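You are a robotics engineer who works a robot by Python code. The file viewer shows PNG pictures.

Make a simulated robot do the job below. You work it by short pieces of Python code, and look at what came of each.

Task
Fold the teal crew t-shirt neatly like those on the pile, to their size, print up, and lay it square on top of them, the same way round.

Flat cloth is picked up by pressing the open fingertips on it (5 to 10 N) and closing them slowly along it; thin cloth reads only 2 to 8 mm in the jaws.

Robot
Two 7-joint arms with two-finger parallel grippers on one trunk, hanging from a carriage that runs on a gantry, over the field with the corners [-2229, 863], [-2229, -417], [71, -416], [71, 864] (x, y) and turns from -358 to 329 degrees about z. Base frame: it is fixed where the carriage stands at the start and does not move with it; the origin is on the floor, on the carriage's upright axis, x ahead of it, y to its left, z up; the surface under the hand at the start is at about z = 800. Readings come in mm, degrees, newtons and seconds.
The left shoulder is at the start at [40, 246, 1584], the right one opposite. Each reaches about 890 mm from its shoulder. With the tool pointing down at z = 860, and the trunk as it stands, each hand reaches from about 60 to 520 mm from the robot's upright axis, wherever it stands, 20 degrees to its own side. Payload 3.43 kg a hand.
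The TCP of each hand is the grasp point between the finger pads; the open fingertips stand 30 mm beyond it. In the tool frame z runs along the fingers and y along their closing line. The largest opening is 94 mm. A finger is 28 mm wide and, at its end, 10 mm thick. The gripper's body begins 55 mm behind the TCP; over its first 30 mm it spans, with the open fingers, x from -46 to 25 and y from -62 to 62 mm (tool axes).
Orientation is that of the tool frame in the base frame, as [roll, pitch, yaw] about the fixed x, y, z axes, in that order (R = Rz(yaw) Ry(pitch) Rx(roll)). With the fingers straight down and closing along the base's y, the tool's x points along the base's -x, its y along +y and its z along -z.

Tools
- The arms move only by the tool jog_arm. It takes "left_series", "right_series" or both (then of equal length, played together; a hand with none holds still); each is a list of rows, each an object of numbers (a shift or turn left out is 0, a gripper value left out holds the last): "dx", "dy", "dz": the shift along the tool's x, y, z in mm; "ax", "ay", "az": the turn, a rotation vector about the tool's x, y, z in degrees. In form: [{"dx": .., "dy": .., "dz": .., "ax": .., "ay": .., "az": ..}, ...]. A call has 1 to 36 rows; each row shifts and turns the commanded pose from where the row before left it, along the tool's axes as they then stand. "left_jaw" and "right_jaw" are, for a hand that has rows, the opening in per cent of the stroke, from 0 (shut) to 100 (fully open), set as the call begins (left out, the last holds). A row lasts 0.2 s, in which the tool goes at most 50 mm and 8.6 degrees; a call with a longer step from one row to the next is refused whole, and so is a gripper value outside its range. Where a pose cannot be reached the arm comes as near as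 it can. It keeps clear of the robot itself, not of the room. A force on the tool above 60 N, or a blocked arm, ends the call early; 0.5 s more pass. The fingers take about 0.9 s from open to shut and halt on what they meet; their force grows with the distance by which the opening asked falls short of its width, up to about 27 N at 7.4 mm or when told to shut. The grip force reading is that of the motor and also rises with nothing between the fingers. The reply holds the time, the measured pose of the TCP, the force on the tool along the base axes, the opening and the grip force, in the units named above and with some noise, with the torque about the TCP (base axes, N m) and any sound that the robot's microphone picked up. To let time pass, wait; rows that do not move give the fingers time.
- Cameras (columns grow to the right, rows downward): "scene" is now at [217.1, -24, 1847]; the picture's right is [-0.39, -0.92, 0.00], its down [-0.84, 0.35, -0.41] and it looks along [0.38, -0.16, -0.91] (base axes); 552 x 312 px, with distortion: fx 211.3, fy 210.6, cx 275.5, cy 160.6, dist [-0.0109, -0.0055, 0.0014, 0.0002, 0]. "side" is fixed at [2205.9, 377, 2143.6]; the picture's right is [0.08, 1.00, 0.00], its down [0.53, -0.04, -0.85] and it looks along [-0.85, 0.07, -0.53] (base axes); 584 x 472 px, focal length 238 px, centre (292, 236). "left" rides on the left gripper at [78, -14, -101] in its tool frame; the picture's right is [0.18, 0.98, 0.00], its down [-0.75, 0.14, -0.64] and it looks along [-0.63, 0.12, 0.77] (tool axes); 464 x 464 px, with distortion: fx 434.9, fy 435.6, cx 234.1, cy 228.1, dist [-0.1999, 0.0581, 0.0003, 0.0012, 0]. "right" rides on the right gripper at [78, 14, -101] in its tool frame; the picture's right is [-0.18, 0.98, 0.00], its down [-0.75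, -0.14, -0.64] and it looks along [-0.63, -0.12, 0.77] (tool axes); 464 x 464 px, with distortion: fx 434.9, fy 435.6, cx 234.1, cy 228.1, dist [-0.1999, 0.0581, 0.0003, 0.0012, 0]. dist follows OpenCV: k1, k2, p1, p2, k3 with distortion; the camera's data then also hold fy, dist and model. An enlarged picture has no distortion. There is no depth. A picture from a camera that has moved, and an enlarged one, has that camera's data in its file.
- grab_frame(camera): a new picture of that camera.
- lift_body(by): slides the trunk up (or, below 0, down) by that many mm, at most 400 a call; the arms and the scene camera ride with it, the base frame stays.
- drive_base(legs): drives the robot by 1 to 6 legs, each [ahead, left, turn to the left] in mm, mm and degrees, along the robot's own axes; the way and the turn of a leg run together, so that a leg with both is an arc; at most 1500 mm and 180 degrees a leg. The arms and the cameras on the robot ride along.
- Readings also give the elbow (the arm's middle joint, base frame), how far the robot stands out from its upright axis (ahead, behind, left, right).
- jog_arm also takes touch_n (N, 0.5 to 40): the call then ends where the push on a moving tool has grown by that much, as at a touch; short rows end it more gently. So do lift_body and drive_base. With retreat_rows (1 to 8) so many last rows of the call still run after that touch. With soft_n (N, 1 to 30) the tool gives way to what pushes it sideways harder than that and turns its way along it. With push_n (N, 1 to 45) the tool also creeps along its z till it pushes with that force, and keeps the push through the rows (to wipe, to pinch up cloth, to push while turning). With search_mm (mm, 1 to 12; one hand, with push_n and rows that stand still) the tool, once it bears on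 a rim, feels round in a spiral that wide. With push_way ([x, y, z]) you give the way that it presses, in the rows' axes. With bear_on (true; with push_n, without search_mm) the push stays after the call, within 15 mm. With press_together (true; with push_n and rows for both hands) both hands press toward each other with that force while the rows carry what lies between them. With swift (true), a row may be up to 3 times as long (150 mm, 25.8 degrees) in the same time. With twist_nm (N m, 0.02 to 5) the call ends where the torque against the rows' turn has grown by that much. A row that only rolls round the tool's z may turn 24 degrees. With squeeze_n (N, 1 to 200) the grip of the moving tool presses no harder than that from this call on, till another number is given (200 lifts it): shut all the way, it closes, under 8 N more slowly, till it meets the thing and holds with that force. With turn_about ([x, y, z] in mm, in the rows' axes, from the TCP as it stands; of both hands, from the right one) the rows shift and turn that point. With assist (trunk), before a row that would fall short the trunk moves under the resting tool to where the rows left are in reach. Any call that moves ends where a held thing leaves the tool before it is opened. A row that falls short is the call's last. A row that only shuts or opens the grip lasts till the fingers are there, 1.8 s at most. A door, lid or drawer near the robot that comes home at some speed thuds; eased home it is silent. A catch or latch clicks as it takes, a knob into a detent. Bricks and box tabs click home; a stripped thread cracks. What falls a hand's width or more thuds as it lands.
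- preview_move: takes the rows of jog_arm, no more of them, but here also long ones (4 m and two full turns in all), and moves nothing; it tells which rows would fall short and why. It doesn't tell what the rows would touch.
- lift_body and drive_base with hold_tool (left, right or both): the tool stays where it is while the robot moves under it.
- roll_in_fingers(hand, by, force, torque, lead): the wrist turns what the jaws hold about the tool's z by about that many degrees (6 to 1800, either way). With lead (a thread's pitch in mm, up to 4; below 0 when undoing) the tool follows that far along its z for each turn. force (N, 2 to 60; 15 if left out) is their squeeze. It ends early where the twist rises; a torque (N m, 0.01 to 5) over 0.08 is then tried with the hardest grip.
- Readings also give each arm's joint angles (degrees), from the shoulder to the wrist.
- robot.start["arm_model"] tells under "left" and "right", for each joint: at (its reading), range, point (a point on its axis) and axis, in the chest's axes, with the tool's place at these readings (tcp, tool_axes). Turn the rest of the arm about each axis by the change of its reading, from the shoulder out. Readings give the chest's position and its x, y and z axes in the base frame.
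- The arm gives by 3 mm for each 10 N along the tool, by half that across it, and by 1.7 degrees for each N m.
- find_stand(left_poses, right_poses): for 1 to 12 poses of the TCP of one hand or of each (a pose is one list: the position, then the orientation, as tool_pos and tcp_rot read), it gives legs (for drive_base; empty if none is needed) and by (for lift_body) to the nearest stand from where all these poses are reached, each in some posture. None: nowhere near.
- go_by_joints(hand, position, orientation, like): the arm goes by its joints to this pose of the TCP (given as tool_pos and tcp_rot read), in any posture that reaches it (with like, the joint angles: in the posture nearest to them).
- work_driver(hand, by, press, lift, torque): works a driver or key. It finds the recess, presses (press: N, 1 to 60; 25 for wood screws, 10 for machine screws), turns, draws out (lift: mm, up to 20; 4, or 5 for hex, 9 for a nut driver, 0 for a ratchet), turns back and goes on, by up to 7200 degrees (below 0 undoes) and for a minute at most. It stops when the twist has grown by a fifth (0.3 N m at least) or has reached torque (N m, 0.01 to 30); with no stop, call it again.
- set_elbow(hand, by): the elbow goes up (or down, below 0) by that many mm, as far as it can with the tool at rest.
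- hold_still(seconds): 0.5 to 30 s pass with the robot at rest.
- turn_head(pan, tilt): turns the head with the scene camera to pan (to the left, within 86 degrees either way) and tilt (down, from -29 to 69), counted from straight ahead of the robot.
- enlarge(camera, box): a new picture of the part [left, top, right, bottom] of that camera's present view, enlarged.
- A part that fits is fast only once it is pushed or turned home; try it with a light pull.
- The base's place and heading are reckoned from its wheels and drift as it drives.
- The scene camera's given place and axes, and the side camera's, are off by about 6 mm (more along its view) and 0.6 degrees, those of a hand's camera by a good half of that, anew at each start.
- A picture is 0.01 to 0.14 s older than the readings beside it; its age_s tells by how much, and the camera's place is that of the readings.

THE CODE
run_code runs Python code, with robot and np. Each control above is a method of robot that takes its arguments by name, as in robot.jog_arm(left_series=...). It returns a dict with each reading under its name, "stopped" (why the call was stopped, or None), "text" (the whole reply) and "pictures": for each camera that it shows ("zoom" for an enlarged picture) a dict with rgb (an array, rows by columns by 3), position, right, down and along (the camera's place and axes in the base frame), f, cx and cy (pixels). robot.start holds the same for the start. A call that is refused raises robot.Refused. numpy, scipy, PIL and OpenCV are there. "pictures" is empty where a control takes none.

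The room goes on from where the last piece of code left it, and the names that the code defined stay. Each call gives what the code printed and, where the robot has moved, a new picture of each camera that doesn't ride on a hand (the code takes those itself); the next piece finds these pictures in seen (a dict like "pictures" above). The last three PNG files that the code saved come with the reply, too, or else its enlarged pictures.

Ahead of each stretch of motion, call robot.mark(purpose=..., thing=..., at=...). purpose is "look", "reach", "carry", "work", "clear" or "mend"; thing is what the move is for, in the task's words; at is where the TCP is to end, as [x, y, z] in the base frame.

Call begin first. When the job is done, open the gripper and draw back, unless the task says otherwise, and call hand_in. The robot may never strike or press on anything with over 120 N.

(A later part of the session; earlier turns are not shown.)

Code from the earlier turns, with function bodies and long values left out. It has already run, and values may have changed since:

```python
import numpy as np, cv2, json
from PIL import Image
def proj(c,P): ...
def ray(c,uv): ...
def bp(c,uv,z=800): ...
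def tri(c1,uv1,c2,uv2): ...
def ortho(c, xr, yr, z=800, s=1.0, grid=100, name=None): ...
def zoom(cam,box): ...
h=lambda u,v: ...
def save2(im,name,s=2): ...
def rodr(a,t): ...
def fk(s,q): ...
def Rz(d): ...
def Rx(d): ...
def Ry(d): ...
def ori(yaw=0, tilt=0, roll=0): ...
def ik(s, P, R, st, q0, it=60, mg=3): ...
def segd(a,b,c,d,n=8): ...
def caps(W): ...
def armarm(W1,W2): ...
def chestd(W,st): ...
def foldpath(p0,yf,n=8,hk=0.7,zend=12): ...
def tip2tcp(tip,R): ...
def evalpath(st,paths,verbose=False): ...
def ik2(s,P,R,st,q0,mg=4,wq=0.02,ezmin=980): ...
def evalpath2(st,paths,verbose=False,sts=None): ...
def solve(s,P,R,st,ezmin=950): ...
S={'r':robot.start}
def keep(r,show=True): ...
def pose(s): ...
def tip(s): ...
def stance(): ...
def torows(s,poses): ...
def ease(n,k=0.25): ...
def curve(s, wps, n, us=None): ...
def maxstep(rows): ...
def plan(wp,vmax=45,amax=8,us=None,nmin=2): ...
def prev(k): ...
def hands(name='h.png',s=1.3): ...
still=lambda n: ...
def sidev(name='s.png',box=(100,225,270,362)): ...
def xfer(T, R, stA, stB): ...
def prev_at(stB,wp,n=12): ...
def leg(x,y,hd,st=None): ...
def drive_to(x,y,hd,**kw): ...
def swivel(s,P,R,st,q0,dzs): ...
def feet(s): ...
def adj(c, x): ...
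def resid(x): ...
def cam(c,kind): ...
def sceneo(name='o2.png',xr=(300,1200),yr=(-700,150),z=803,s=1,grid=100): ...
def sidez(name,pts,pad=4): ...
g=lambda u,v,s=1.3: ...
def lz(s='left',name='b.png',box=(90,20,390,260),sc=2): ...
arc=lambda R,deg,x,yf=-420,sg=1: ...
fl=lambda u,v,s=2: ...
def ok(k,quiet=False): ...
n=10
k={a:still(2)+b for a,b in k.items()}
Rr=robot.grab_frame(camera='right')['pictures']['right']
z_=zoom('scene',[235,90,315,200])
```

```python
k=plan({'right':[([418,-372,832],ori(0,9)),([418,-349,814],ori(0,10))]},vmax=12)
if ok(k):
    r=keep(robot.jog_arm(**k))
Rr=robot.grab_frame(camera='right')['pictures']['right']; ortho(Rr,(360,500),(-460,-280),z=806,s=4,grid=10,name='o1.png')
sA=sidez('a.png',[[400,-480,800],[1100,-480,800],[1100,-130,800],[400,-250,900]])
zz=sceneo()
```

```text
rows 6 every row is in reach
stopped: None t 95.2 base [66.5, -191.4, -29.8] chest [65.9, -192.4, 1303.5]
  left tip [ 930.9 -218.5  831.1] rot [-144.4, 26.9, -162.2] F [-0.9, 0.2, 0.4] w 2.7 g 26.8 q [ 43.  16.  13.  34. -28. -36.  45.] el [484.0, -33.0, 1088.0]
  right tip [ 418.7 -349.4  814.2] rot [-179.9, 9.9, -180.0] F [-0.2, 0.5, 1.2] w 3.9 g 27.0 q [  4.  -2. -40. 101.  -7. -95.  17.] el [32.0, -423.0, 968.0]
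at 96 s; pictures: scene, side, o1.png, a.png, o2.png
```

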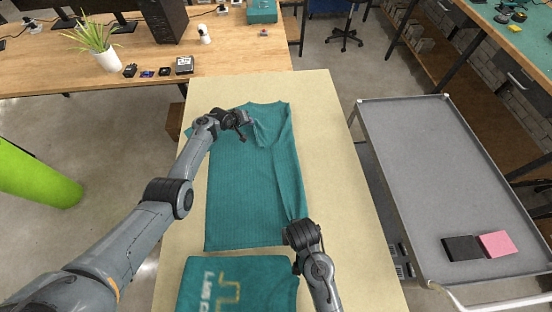

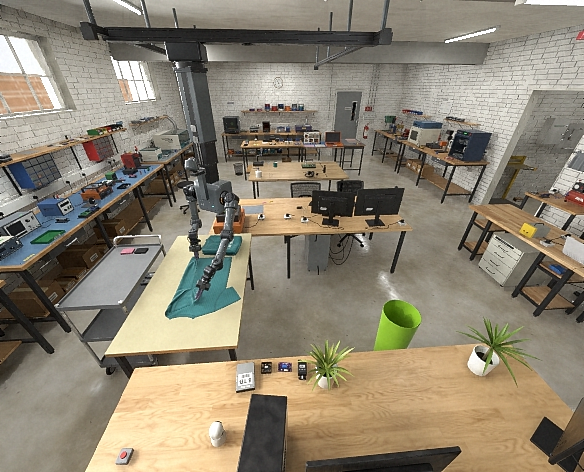

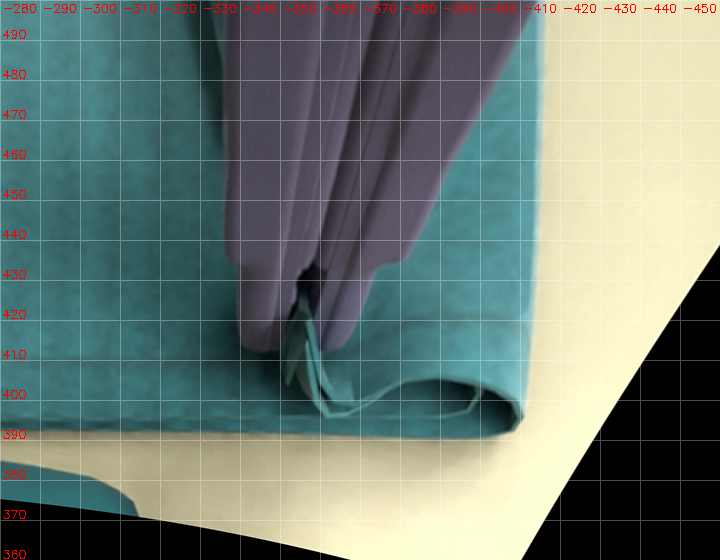

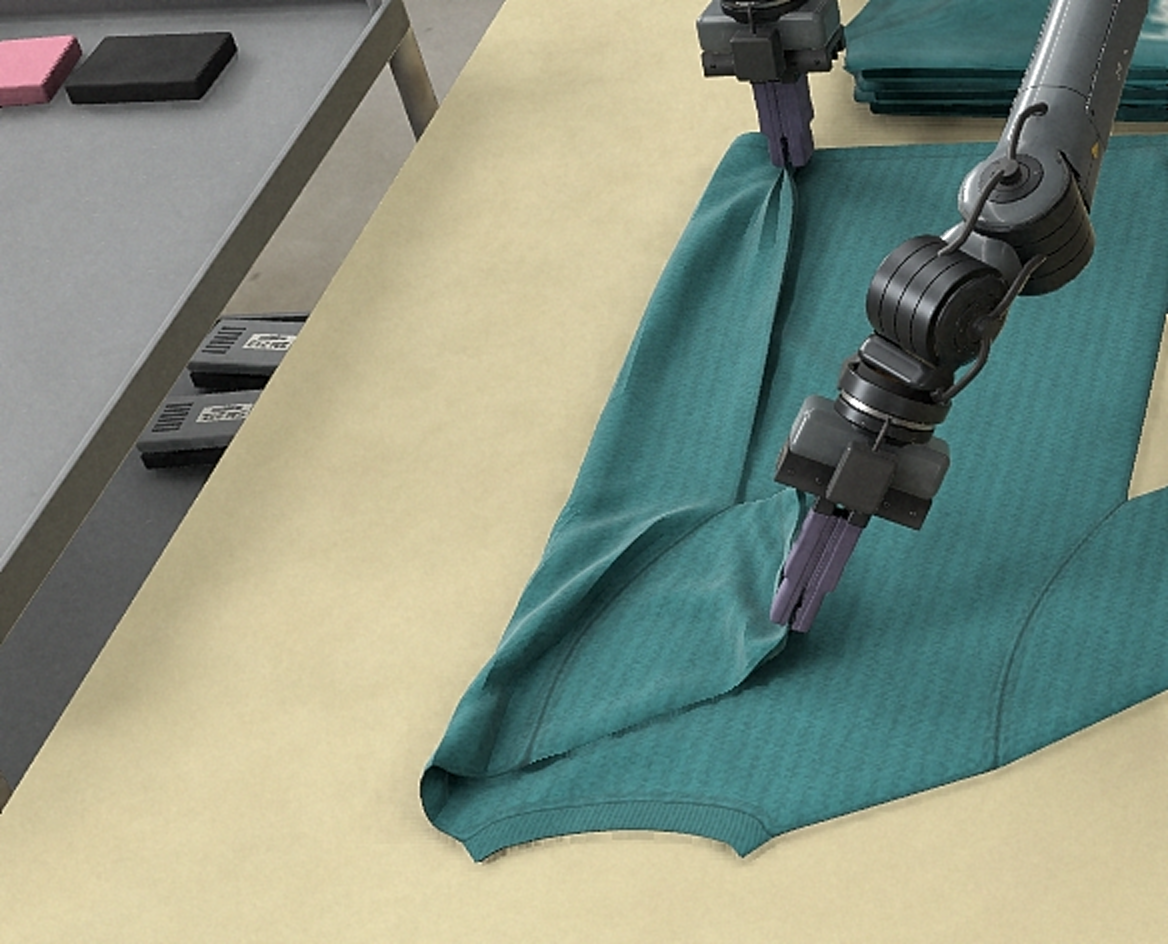

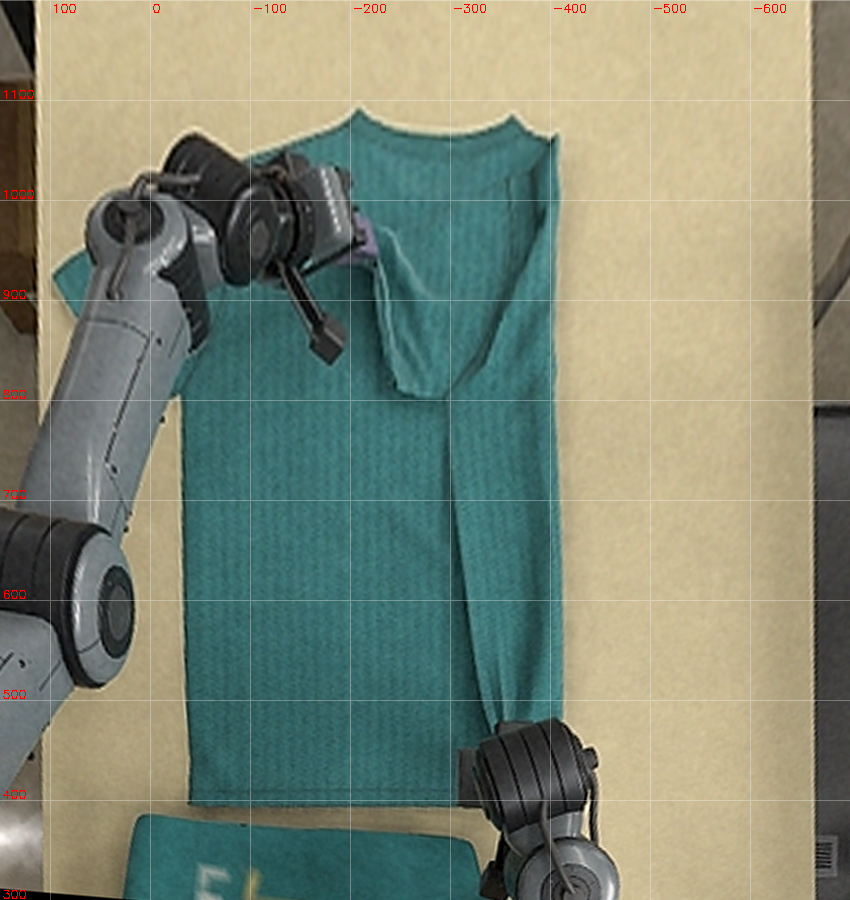

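```python
robot.mark(purpose='mend',thing='teal crew t-shirt (re-lay right flap with both hands)',at=[915,-195,845])
wp={'left':[([930,-280,915],ori(-3,35,-18)),([928,-365,990],ori(-12,41,-6)),([925,-448,1010],ori(-20,47,2))],
    'right':[([419,-372,838],ori(0,10)),([419,-402,860],ori(0,10)),([419,-434,866],ori(0,10))]}
k=plan(wp,vmax=32,us=[0,0.35,0.72,1])
if ok(k):
    r=keep(robot.jog_arm(**k))
    sA=sidez('b.png',[[400,-480,800],[1100,-480,800],[1100,-130,800],[900,-450,1040]])
    wp={'left':[([927,-412,1002],ori(-15,44,0)),([929,-354,968],ori(-8,38,-8)),([930,-308,925],ori(-2,34,-16)),([930,-264,880],ori(0,32,-24)),([930,-232,845],ori(0,32,-30)),([929,-212,824],ori(0,32,-32))],
        'right':[([419,-422,864],ori(0,10)),([419,-402,854],ori(0,10)),([418,-386,842],ori(0,10)),([418,-371,829],ori(0,10)),([418,-360,819],ori(0,10)),([417,-353,813],ori(0,10))]}
    k=plan(wp,vmax=25,us=[0,0.13,0.34,0.54,0.74,0.9,1])
    if ok(k):
        r=keep(robot.jog_arm(**k))
sA=sidez('a.png',[[400,-480,800],[1100,-480,800],[1100,-130,800],[400,-250,900]])
zz=sceneo()
```

```text
rows 13 right hand would fall short: row 10 (row 10: the arm would meet the robot's body; short by 9.0 mm and 0.0 degrees; another posture of the arm reaches the last pose; with assist the robot looks for a place from which the rows are i
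at 96 s; pictures: scene, side, a.png, o2.png
```

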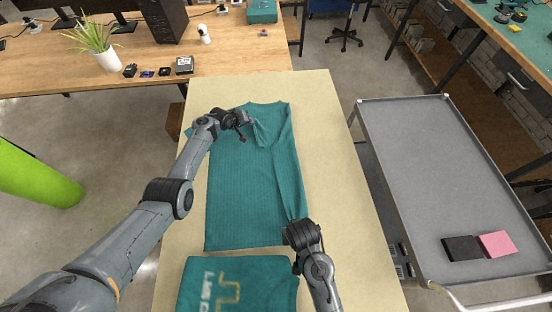

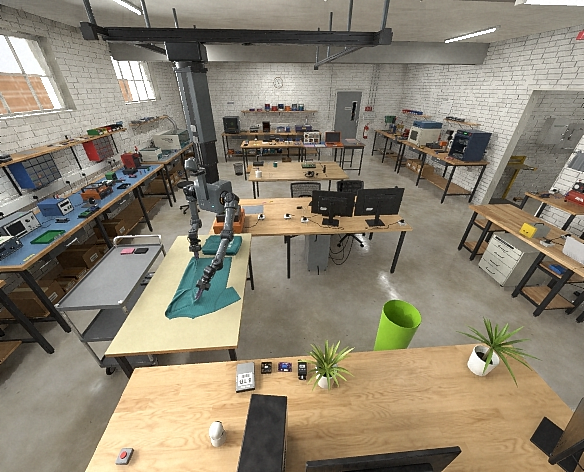

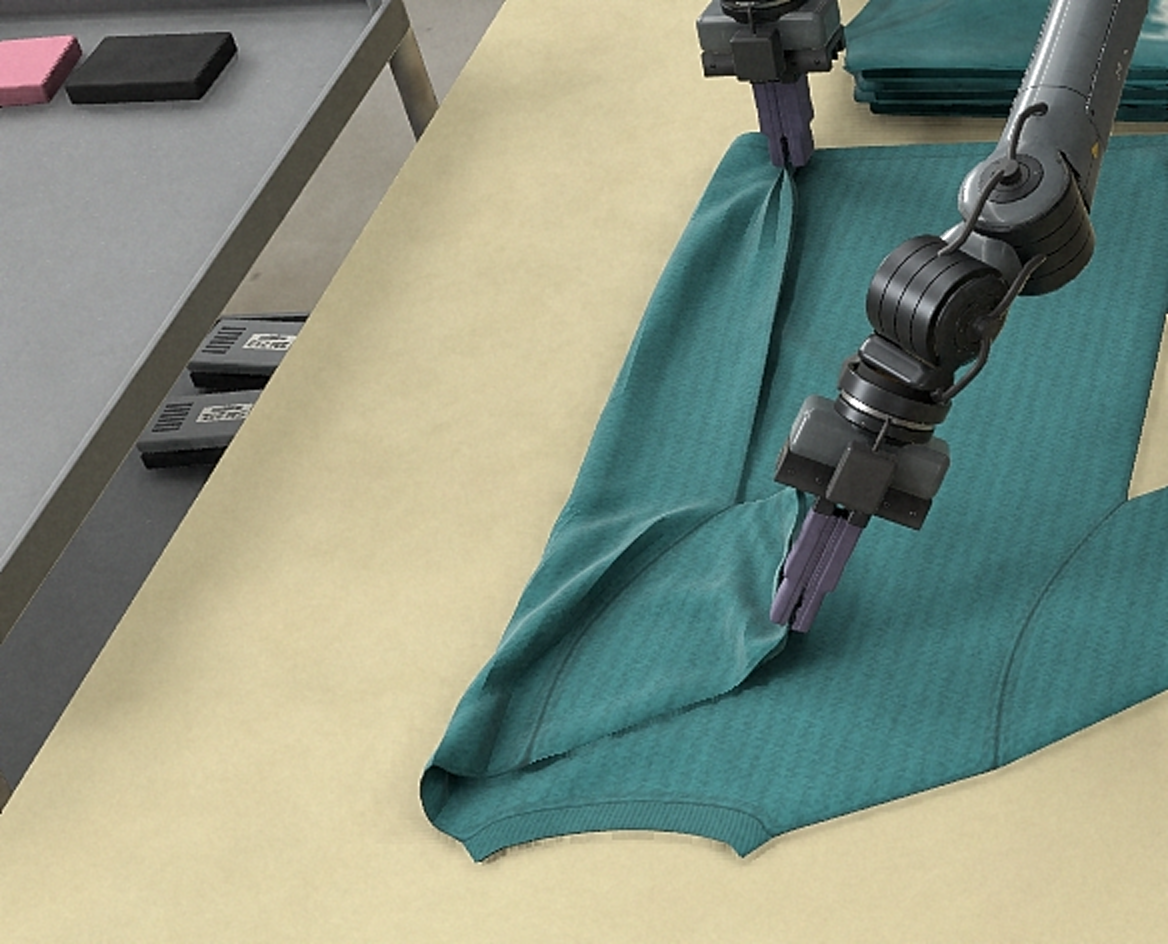

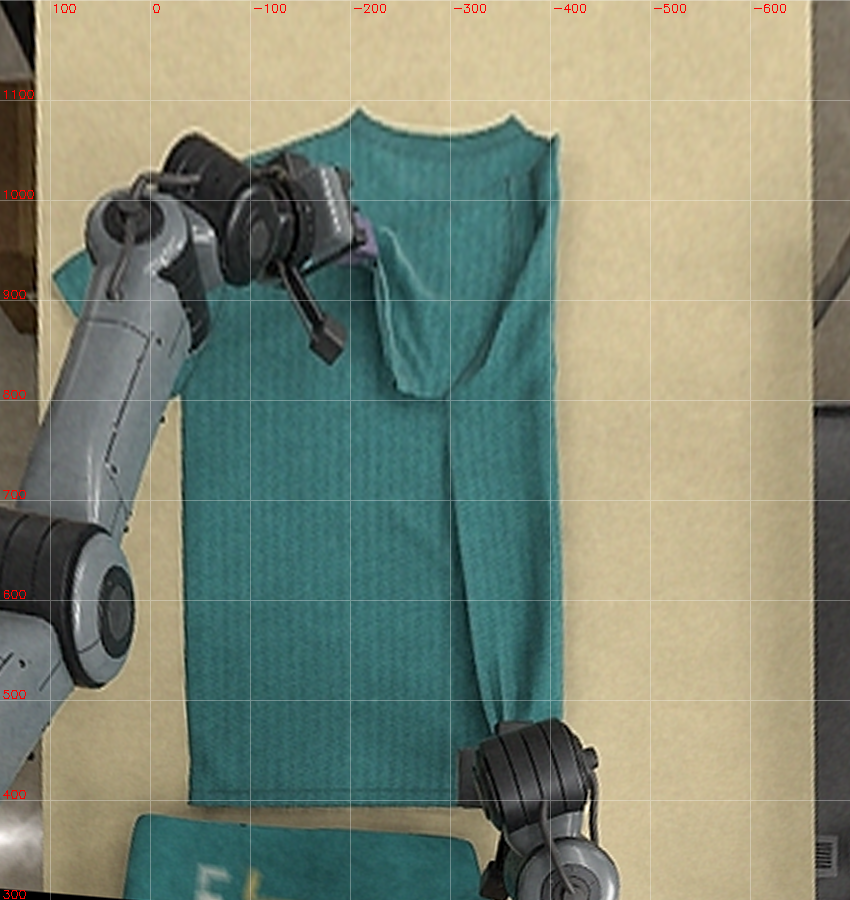

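```python
done=False
for tl_ in (14,18,22):
    wp={'left':[([930,-280,915],ori(-3,35,-18)),([928,-365,990],ori(-12,41,-6)),([925,-448,1010],ori(-20,47,2))],
        'right':[([420,-372,838],ori(0,10+(tl_-10)*.4)),([421,-402,860],ori(0,10+(tl_-10)*.8)),([421,-432,866],ori(0,tl_))]}
    k=plan(wp,vmax=32,us=[0,0.35,0.72,1])
    if ok(k): done=True; break
if done:
    r=keep(robot.jog_arm(**k))
    sA=sidez('b.png',[[400,-480,800],[1100,-480,800],[1100,-130,800],[900,-450,1040]])
    wp={'left':[([927,-412,1002],ori(-15,44,0)),([929,-354,968],ori(-8,38,-8)),([930,-308,925],ori(-2,34,-16)),([930,-264,880],ori(0,32,-24)),([930,-232,845],ori(0,32,-30)),([929,-212,824],ori(0,32,-32))],
        'right':[([421,-422,864],ori(0,tl_)),([420,-402,854],ori(0,tl_-1)),([419,-386,842],ori(0,tl_-2)),([418,-371,829],ori(0,11)),([418,-360,819],ori(0,10)),([417,-353,813],ori(0,10))]}
    k=plan(wp,vmax=25,us=[0,0.13,0.34,0.54,0.74,0.9,1])
    if ok(k):
        r=keep(robot.jog_arm(**k))
    sA=sidez('a.png',[[400,-480,800],[1100,-480,800],[1100,-130,800],[400,-250,900]])
    zz=sceneo()
```

```text
rows 13 every row is in reach
stopped: None t 99.1 base [66.5, -191.3, -29.8] chest [65.9, -192.3, 1303.5]
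  left tip [ 924.7 -448.2 1009.9] rot [177.4, 46.1, 158.2] F [-0.4, 0.4, -0.7] w 2.7 g 27.4 q [ 66.   1. -29.  27.  -5. -48.  36.] el [498.0, -165.0, 1192.0]
  right tip [ 420.5 -432.2  865.9] rot [180.0, 13.8, 180.0] F [-0.8, 0.9, -1.2] w 4.1 g 26.7 q [   1.   -3.  -26.  111.   -9. -100.    4.] el [25.0, -414.0, 967.0]
rows 17 every row is in reach
stopped: None t 103.8 base [66.5, -191.4, -29.8] chest [66.0, -192.5, 1303.5]
  left tip [ 931.3 -212.2  825. ] rot [-143.8, 26.9, -161.9] F [-0.7, 0.5, -0.8] w 2.7 g 27.2 q [ 43.  16.  15.  32. -28. -35.  43.] el [485.0, -32.0, 1089.0]
  right tip [ 418.3 -353.4  812.9] rot [179.7, 10.6, 179.9] F [0.5, -1.9, 0.4] w 3.9 g 27.1 q [  3.  -1. -39. 102.  -7. -94.  16.] el [28.0, -423.0, 967.0]
at 104 s; pictures: scene, side, b.png, a.png, o2.png
```

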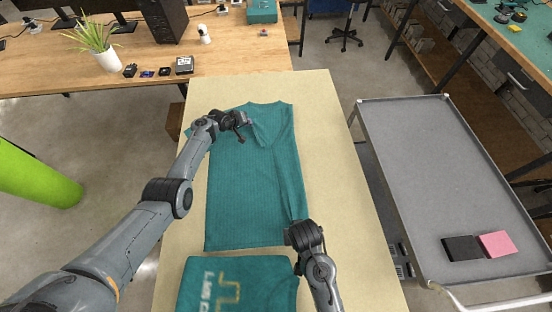

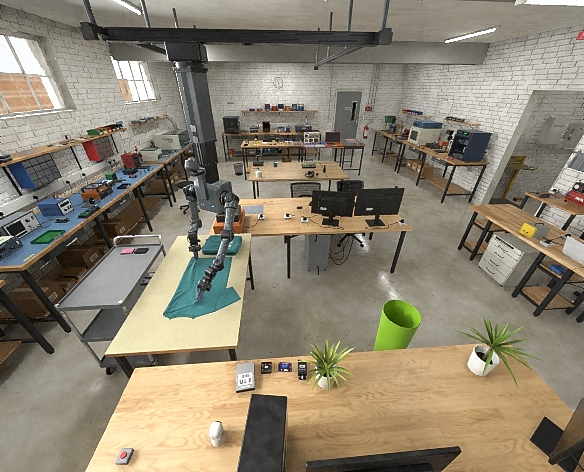

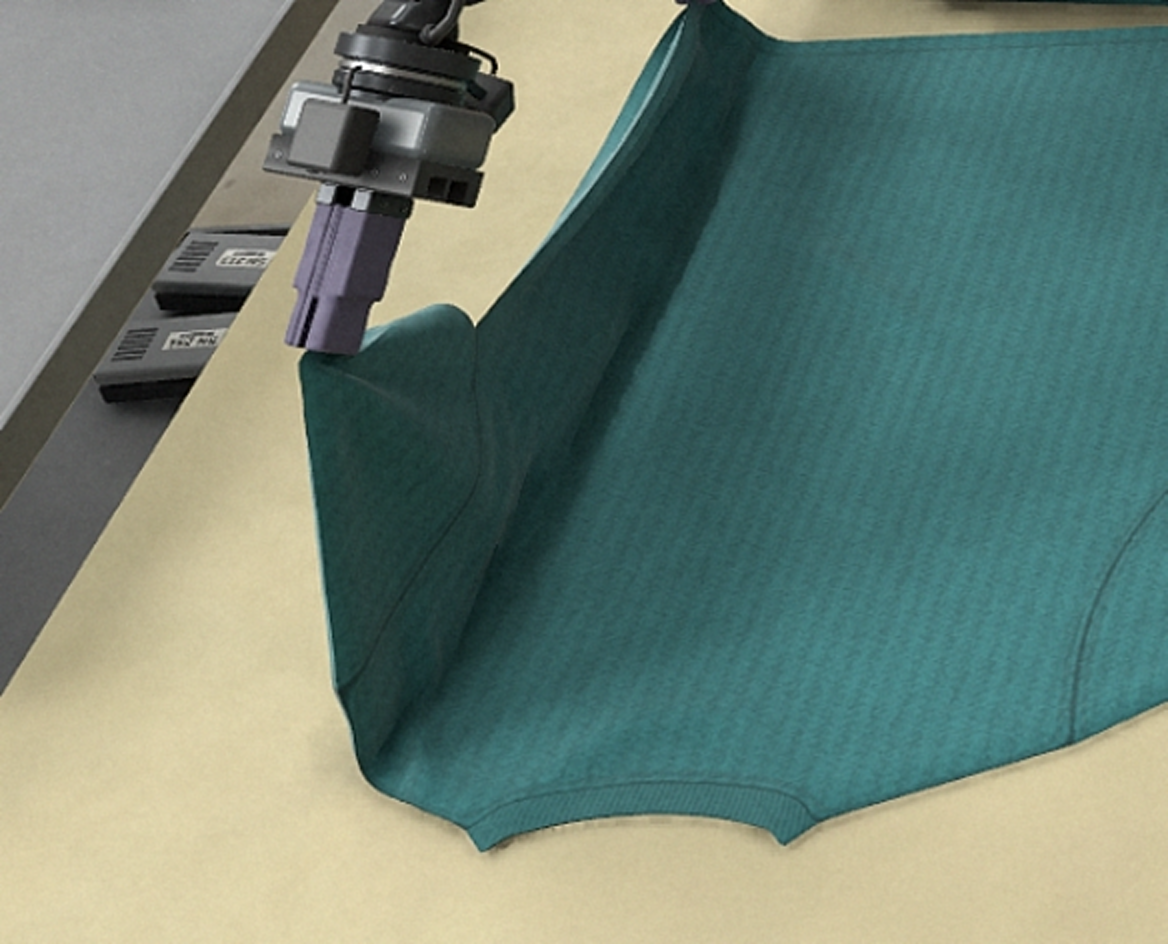

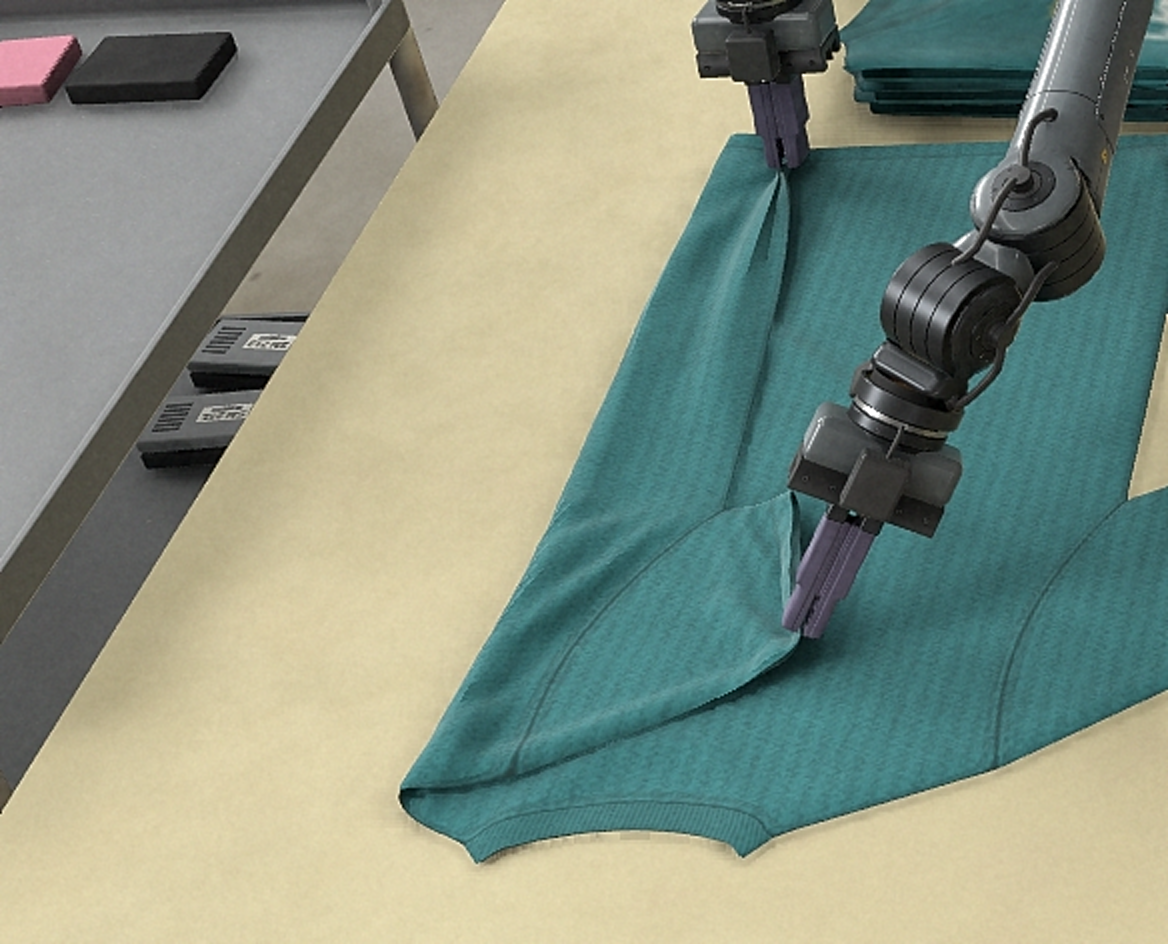

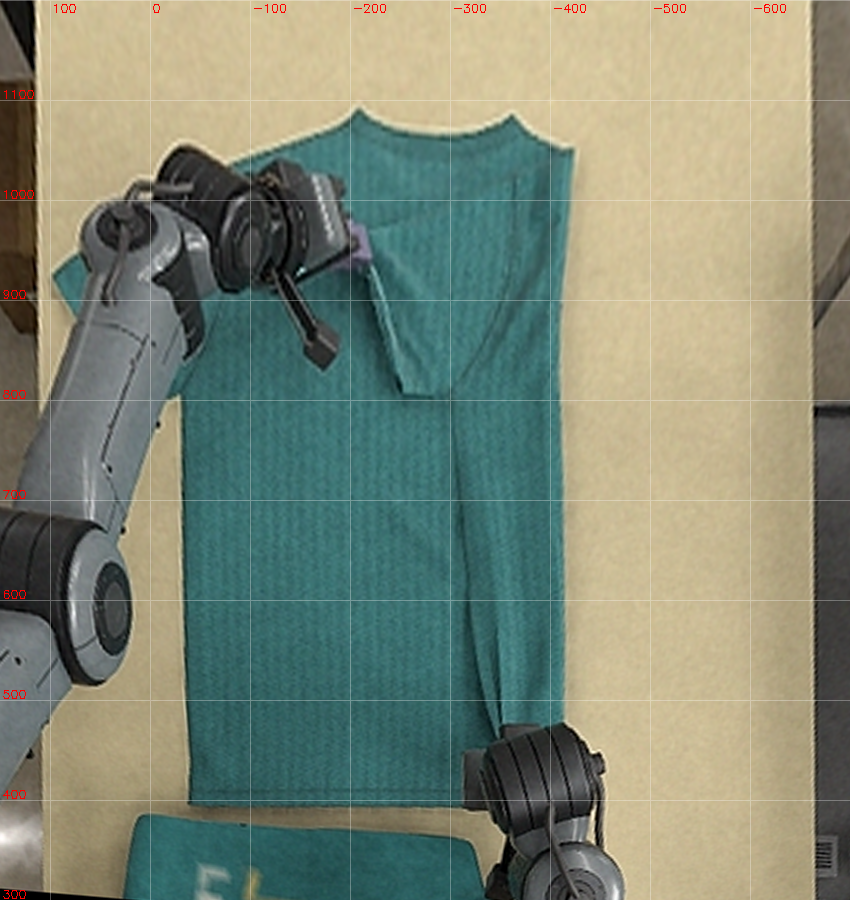

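```python
def plan_after(pre,wp,**kw):
    # pre: rows (pure shifts) played first; the curve starts where they end
    S0=S['r']; S['r']=dict(S0)
    for s,rows in pre.items():
        P,R=pose(s); S['r'][s+'_tool_pos']=list(P+R@np.sum([[q.get('dx',0),q.get('dy',0),q.get('dz',0)] for q in rows],0))
    try: k=plan(wp,**kw)
    finally: S['r']=S0
    return {a:pre[a[:-7]]+b for a,b in k.items()}
def wrows(s,d,n):
    v=pose(s)[1].T@np.asarray(d,float)/n; return [dict(dx=float(v[0]),dy=float(v[1]),dz=float(v[2])) for _ in range(n)]
pre={'left':wrows('left',[0,14,3],4),'right':wrows('right',[0,15,1],4)}
for tl_ in (12,16,20):
    wp={'left':[([928,-180,852],ori(-4,31,-22)),([918,-148,856],ori(-13,28,0))],'right':[([419,-330,842],ori(0,tl_-1)),([421,-290,850],ori(0,tl_))]}
    k=plan_after(pre,wp,vmax=25,us=[0,0.45,1])
    if ok(k): break
else: k=None
if k:
    robot.mark(purpose='clear',thing='teal crew t-shirt (let go of right flap)',at=[905,-145,882])
    r=keep(robot.jog_arm(**k,left_jaw=37,right_jaw=40))
    sA=sidez('a.png',[[400,-480,800],[1100,-480,800],[1100,120,800],[400,120,900]])
    zz=sceneo()
```

```text
rows 11 every row is in reach
stopped: None t 107.2 base [66.5, -191.3, -29.8] chest [65.9, -192.4, 1303.5]
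  left tip [ 917.3 -147.2  855.3] rot [-179.8, 28.3, 167.3] F [0.4, -0.7, 0.0] w 34.7 g 0.0 q [ 41.  23.  -3.  48. -30. -58.  38.] el [486.0, 2.0, 1088.0]
  right tip [ 420.3 -288.9  849.8] rot [179.9, 11.7, 180.0] F [0.2, -1.8, -0.1] w 37.9 g 0.2 q [  7.  -3. -50. 103.  -4. -99.  25.] el [51.0, -419.0, 971.0]
at 107 s; pictures: scene, side, a.png, o2.png
```

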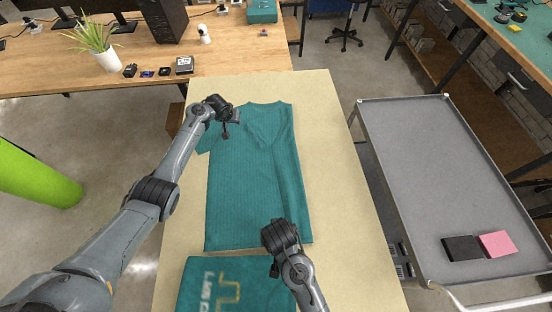

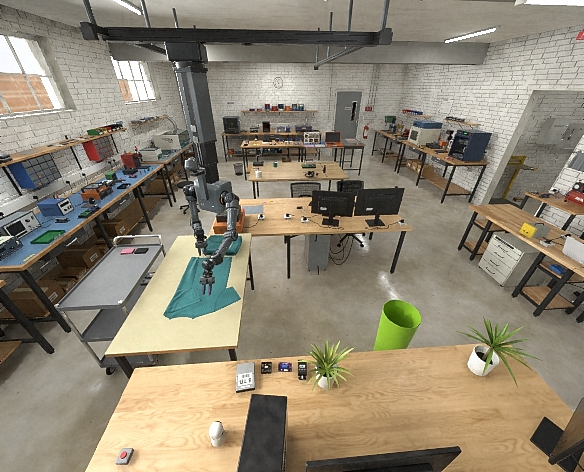

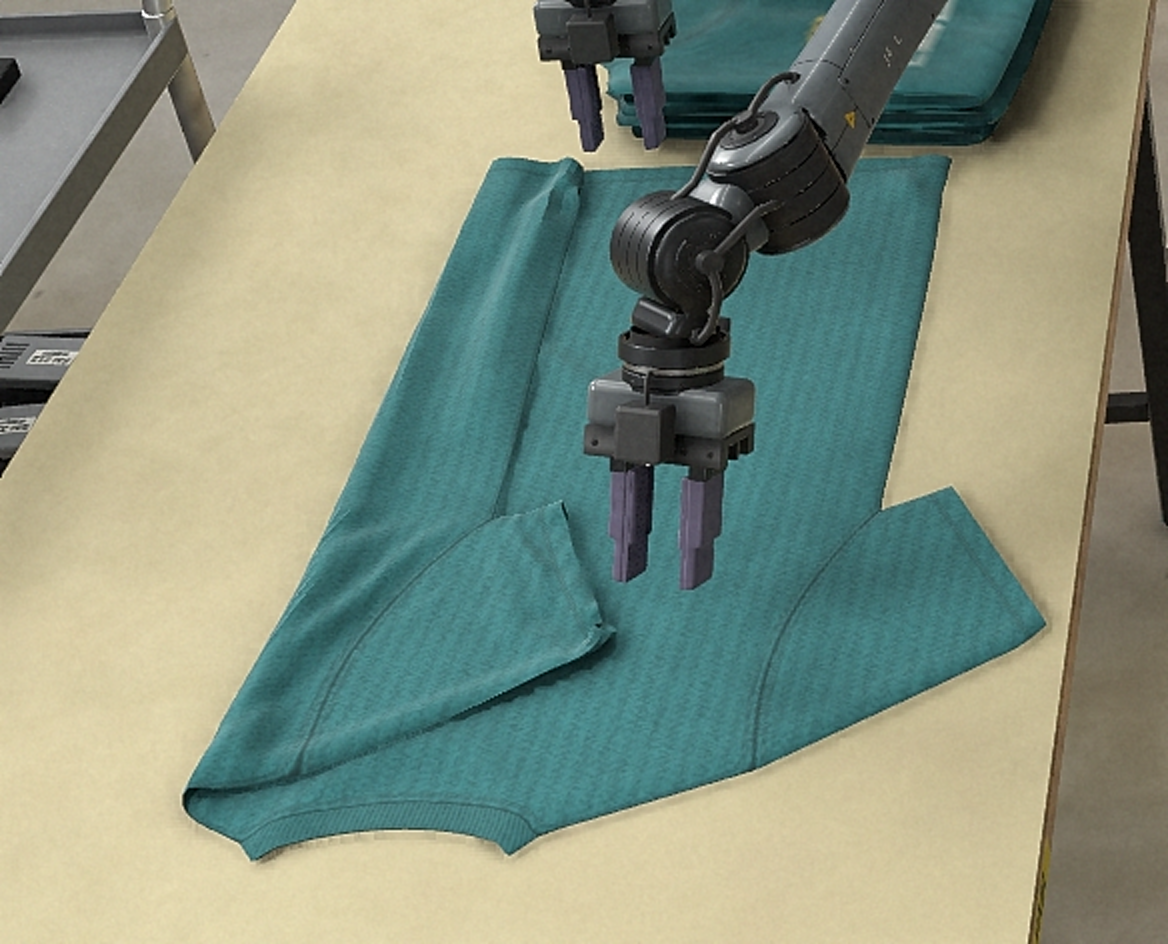

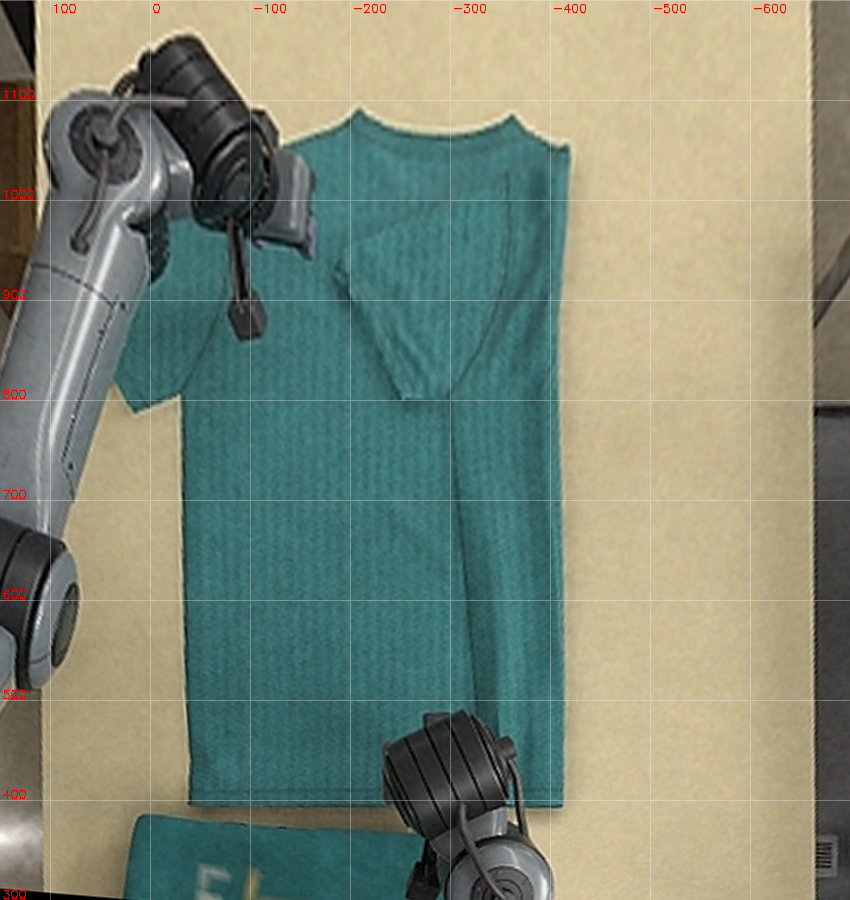

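```python
def ok_at(stB,wp,n=8):
    st=stance(); k={}
    for s,w in wp.items(): k[s+'_series']=torows(s,curve(s,[xfer(T,R,st,stB) for T,R in w],n))
    return ok(k)
st=stance()
for yc in (20,0,-20):
    print(yc,end=' '); ok_at((66,yc,st[2],st[3]),{'right':[([418,-62,805],ori(0,12))],'left':[([925,76,809],ori(-13,28))]})
for yc in (-100,-120):
    print(yc,end=' '); ok_at((66,yc,st[2],st[3]),{'right':[([418,-195,813],ori(0,12))],'left':[([922,-245,912],ori(-10,35))]})
for yc in (-200,-240,-280):
    print(yc,end=' '); ok_at((66,yc,st[2],st[3]),{'left':[([922,-328,828],ori(-10,36))]})
```

```text
20 rows 8 every row is in reach
0 rows 8 every row is in reach
-20 rows 8 every row is in reach
-100 rows 8 every row is in reach
-120 rows 8 every row is in reach
-200 rows 8 left hand would fall short: row 7, 8 (row 7: the arm is stretched; short by 6.0 mm and 0.0 degrees; the last pose is in reach with the trunk moved by -50.0 mm; with assist the robot looks for a place from which the rows are in rea
-240 rows 8 every row is in reach
-280 rows 8 every row is in reach
at 107 s; pictures: scene, side
```

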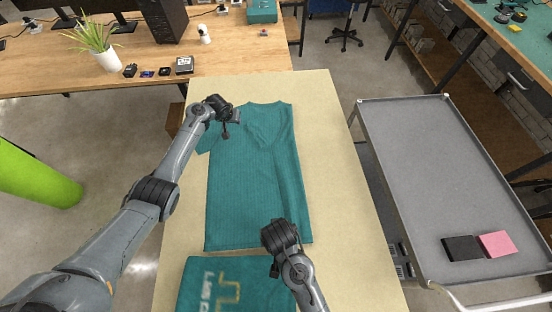

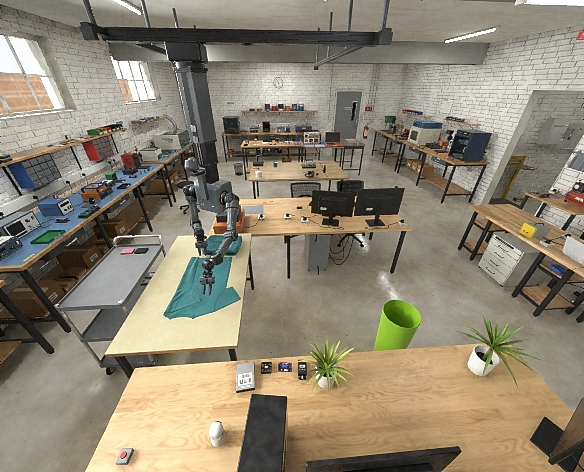

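```python
robot.mark(purpose='reach',thing='teal crew t-shirt (left sleeve tip and left hem corner)',at=[912,78,836])
r=keep(drive_to(66,5,st[3]))
Rs=ori(-13,28); Rh=ori(0,12)
k=plan({'left':[([926,74,830],Rs)],'right':[([418,-62,828],Rh)]},vmax=20)
if ok(k): r=keep(robot.jog_arm(**k))
L,Rr=hands()
o=np.hstack([ortho(L,(860,1010),(-10,140),z=804,s=4,grid=10),ortho(Rr,(360,510),(-140,10),z=803,s=4,grid=10)]); Image.fromarray(o).save('o1.png')
sA=sidez('a.png',[[780,-40,800],[1000,-40,800],[1000,130,800],[800,130,900]])
print(feet('left'),feet('right'))
```

```text
stopped: None t 109.3 base [64.7, 6.7, -30.1] chest [66.3, 4.9, 1303.5]
  left tip [917.5  51.1 854.9] rot [-179.7, 28.4, 167.5] F [0.7, -1.6, 0.3] w 34.7 g 0.0 q [ 41.  23.  -3.  48. -30. -58.  38.] el [486.0, 200.0, 1088.0]
  right tip [420.8 -91.2 849.8] rot [179.9, 11.7, -179.9] F [-0.1, 0.7, 0.1] w 37.9 g 0.1 q [  7.  -3. -50. 103.  -4. -99.  24.] el [51.0, -222.0, 971.0]
rows 2 every row is in reach
stopped: None t 110.2 base [64.7, 7.0, -30.1] chest [66.3, 5.1, 1303.5]
  left tip [925.6  74.4 829.6] rot [180.0, 27.8, 166.9] F [0.8, -1.0, -0.2] w 34.7 g 0.0 q [ 43.  24.  -4.  40. -28. -52.  34.] el [494.0, 203.0, 1097.0]
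  right tip [417.9 -62.5 828. ] rot [-179.9, 12.2, -180.0] F [0.5, 0.4, 0.6] w 37.9 g 0.1 q [  8.  -3. -55. 100.  -3. -95.  29.] el [55.0, -224.0, 972.0]
[array([909.6,  60.3, 823. ]), array([933.8,  54.7, 836.1]), array([917.5,  94.1, 823. ]), array([941.6,  88.5, 836.1])] [array([404.2, -81.4, 825.1]), array([431.6, -81.4, 831. ]), array([404.3, -43.5, 825. ]), array([431.6, -43.5, 830.9])]
at 110 s; pictures: scene, side, h.png, o1.png, a.png
```

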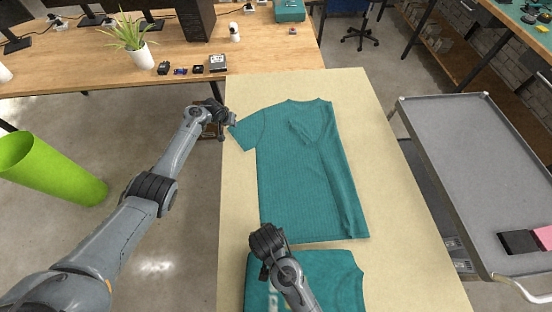

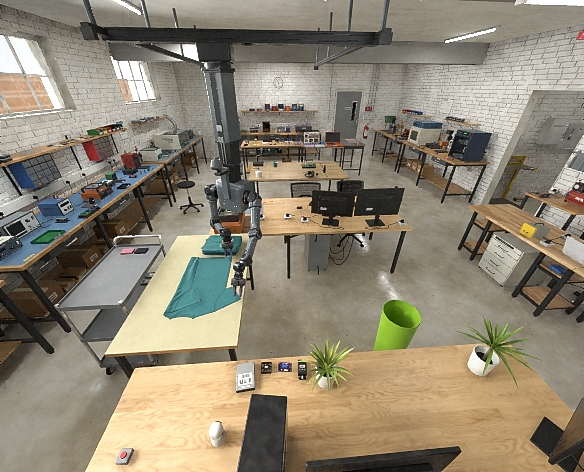

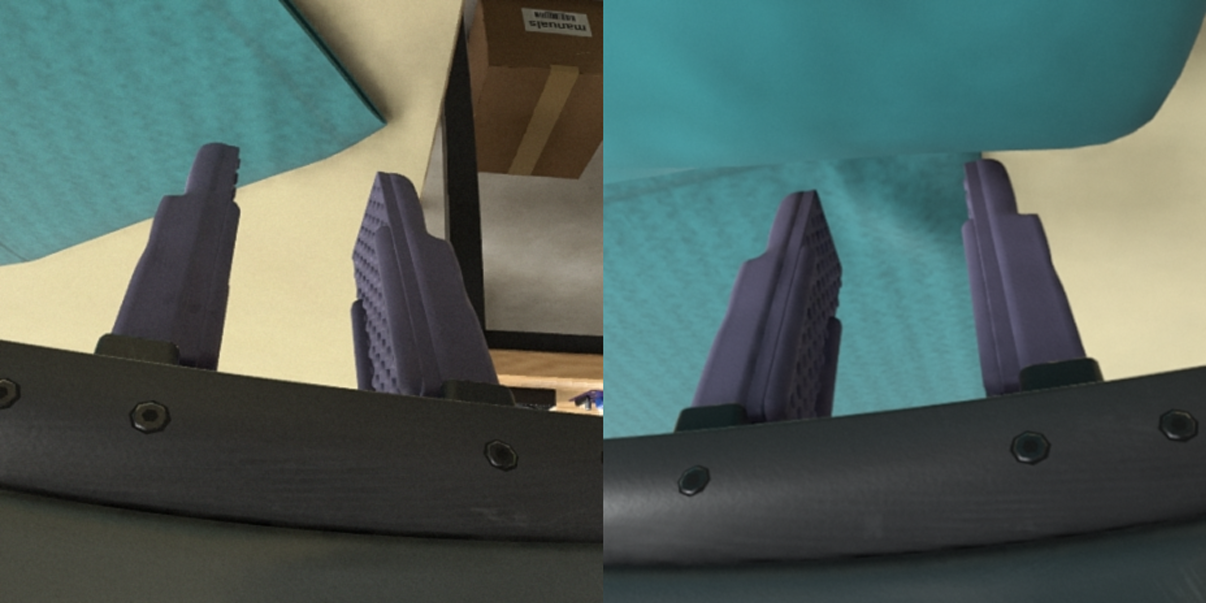

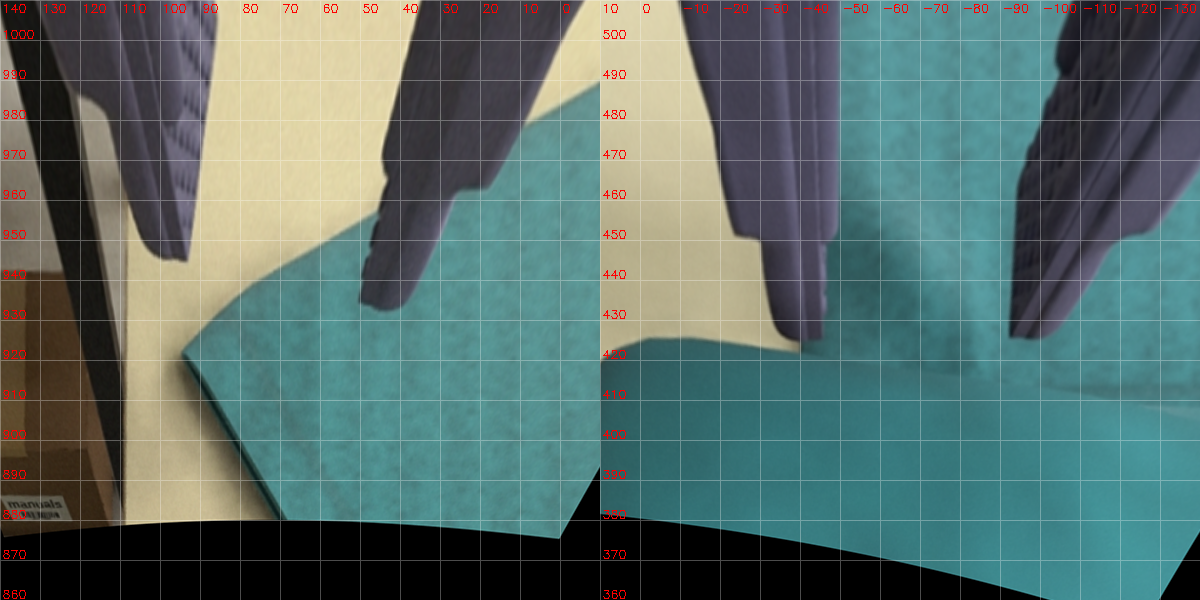

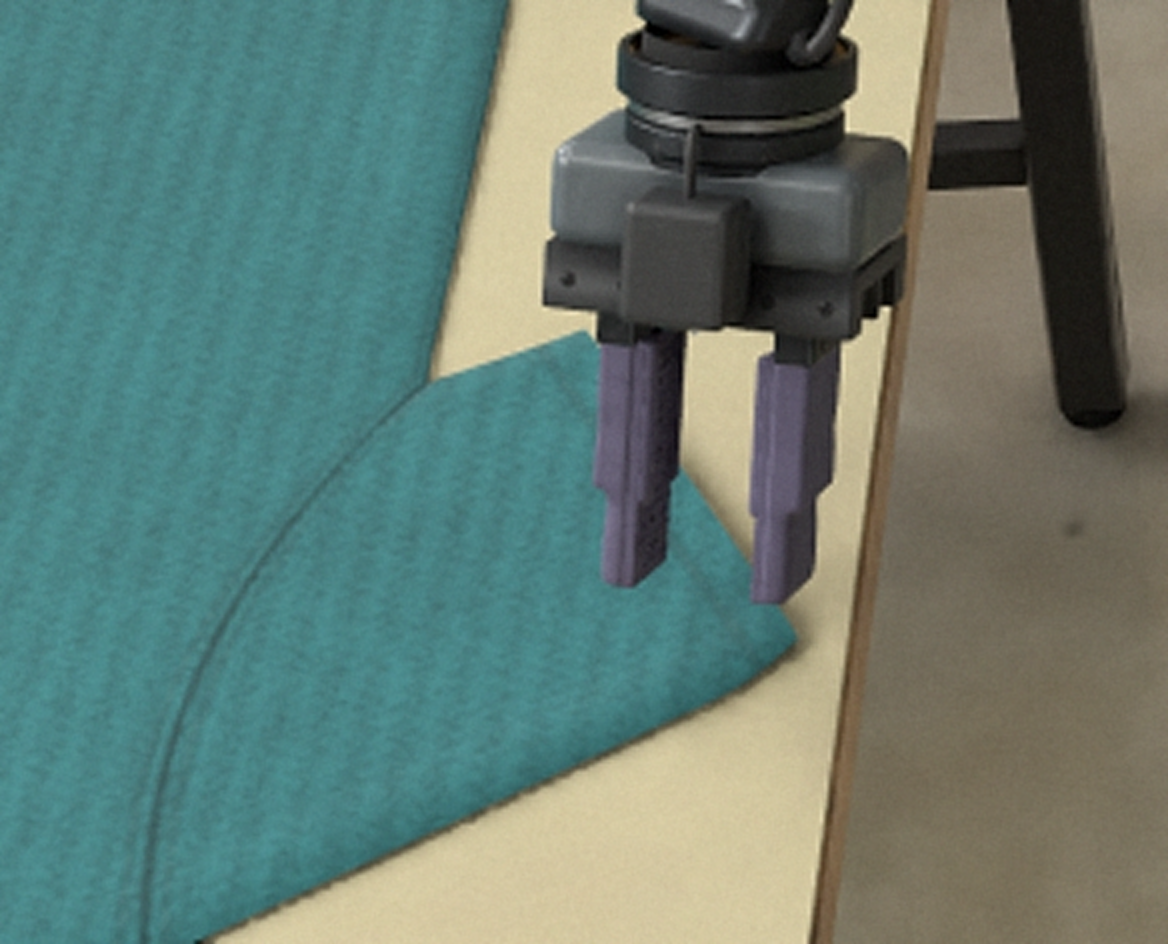

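```python
k=plan({'left':[([926,68.5,812],Rs)],'right':[([417.5,-63.5,808],Rh)]},vmax=10)
if ok(k): r=keep(robot.jog_arm(**k))
pw=[float(v) for v in ori(0,20).T@np.array([0,0,-1.])]
r=keep(robot.jog_arm(left_series=still(5),right_series=still(5),push_n=6,push_way=pw)); print(feet('left'),feet('right'))
L,Rr=hands('c.png')
robot.mark(purpose='work',thing='teal crew t-shirt (pinch left sleeve tip and hem corner)',at=[908,55,836])
n=10
r=keep(robot.jog_arm(left_series=[{'dy':-14/n}]*n+still(1),right_series=[{'dy':-15.5/n}]*n+still(1),left_jaw=0,right_jaw=0,push_n=6,push_way=pw,squeeze_n=7)); print(feet('left'),feet('right'))
L,Rr=hands()
```

```text
rows 2 every row is in reach
stopped: None t 111.0 base [64.7, 7.0, -30.1] chest [66.3, 5.4, 1303.5]
  left tip [926.3  69.  812.1] rot [180.0, 27.8, 166.9] F [-0.3, 0.9, 0.0] w 34.7 g 0.1 q [ 44.  23.  -6.  35. -25. -49.  32.] el [497.0, 193.0, 1102.0]
  right tip [417.5 -62.8 808.3] rot [180.0, 11.7, -180.0] F [0.7, -0.3, 1.5] w 37.9 g 0.1 q [  8.  -2. -55.  97.  -3. -93.  29.] el [53.0, -224.0, 971.0]
stopped: None t 112.3 base [64.7, 7.0, -30.1] chest [66.6, 5.4, 1303.6]
  left tip [928.5  68.5 808.5] rot [180.0, 28.1, 167.0] F [-3.2, 0.4, 5.2] w 34.7 g 0.0 q [ 45.  23.  -6.  33. -24. -48.  32.] el [499.0, 190.0, 1104.1]
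  right tip [417.3 -62.6 804.9] rot [180.0, 11.7, -180.0] F [-0.9, 0.5, 5.4] w 37.9 g 0.1 q [  8.  -2. -56.  97.  -3. -92.  29.] el [52.0, -225.0, 971.0]
[array([912.5,  54.4, 801.9]), array([936.6,  48.8, 815.1]), array([920.3,  88.2, 801.9]), array([944.4,  82.6, 815.1])] [array([403.6, -81.6, 802.1]), array([431. , -81.6, 807.8]), array([403.6, -43.6, 802.1]), array([431. , -43.6, 807.8])]
stopped: None t 115.9 base [64.8, 7.0, -30.1] chest [67.3, 5.5, 1303.4]
  left tip [927.3  54.8 808.8] rot [180.0, 28.6, 166.9] F [2.3, 1.0, 4.6] w 2.4 g 8.3 q [ 45.  22.  -7.  34. -23. -48.  32.] el [497.0, 185.0, 1101.0]
  right tip [418.1 -77.4 805. ] rot [179.9, 12.0, 179.9] F [0.6, 1.6, 5.8] w 3.9 g 10.7 q [  7.  -1. -53.  98.  -4. -92.  28.] el [45.0, -228.0, 970.0]
[array([915. ,  56.5, 802.1]), array([939. ,  50.9, 815.5]), array([915.6,  58.8, 802.1]), array([939.5,  53.2, 815.5])] [array([404.4, -79.3, 802. ]), array([431.8, -79.3, 807.9]), array([404.4, -75.4, 802. ]), array([431.8, -75.4, 807.9])]
at 116 s; pictures: scene, side, c.png, h.png
```

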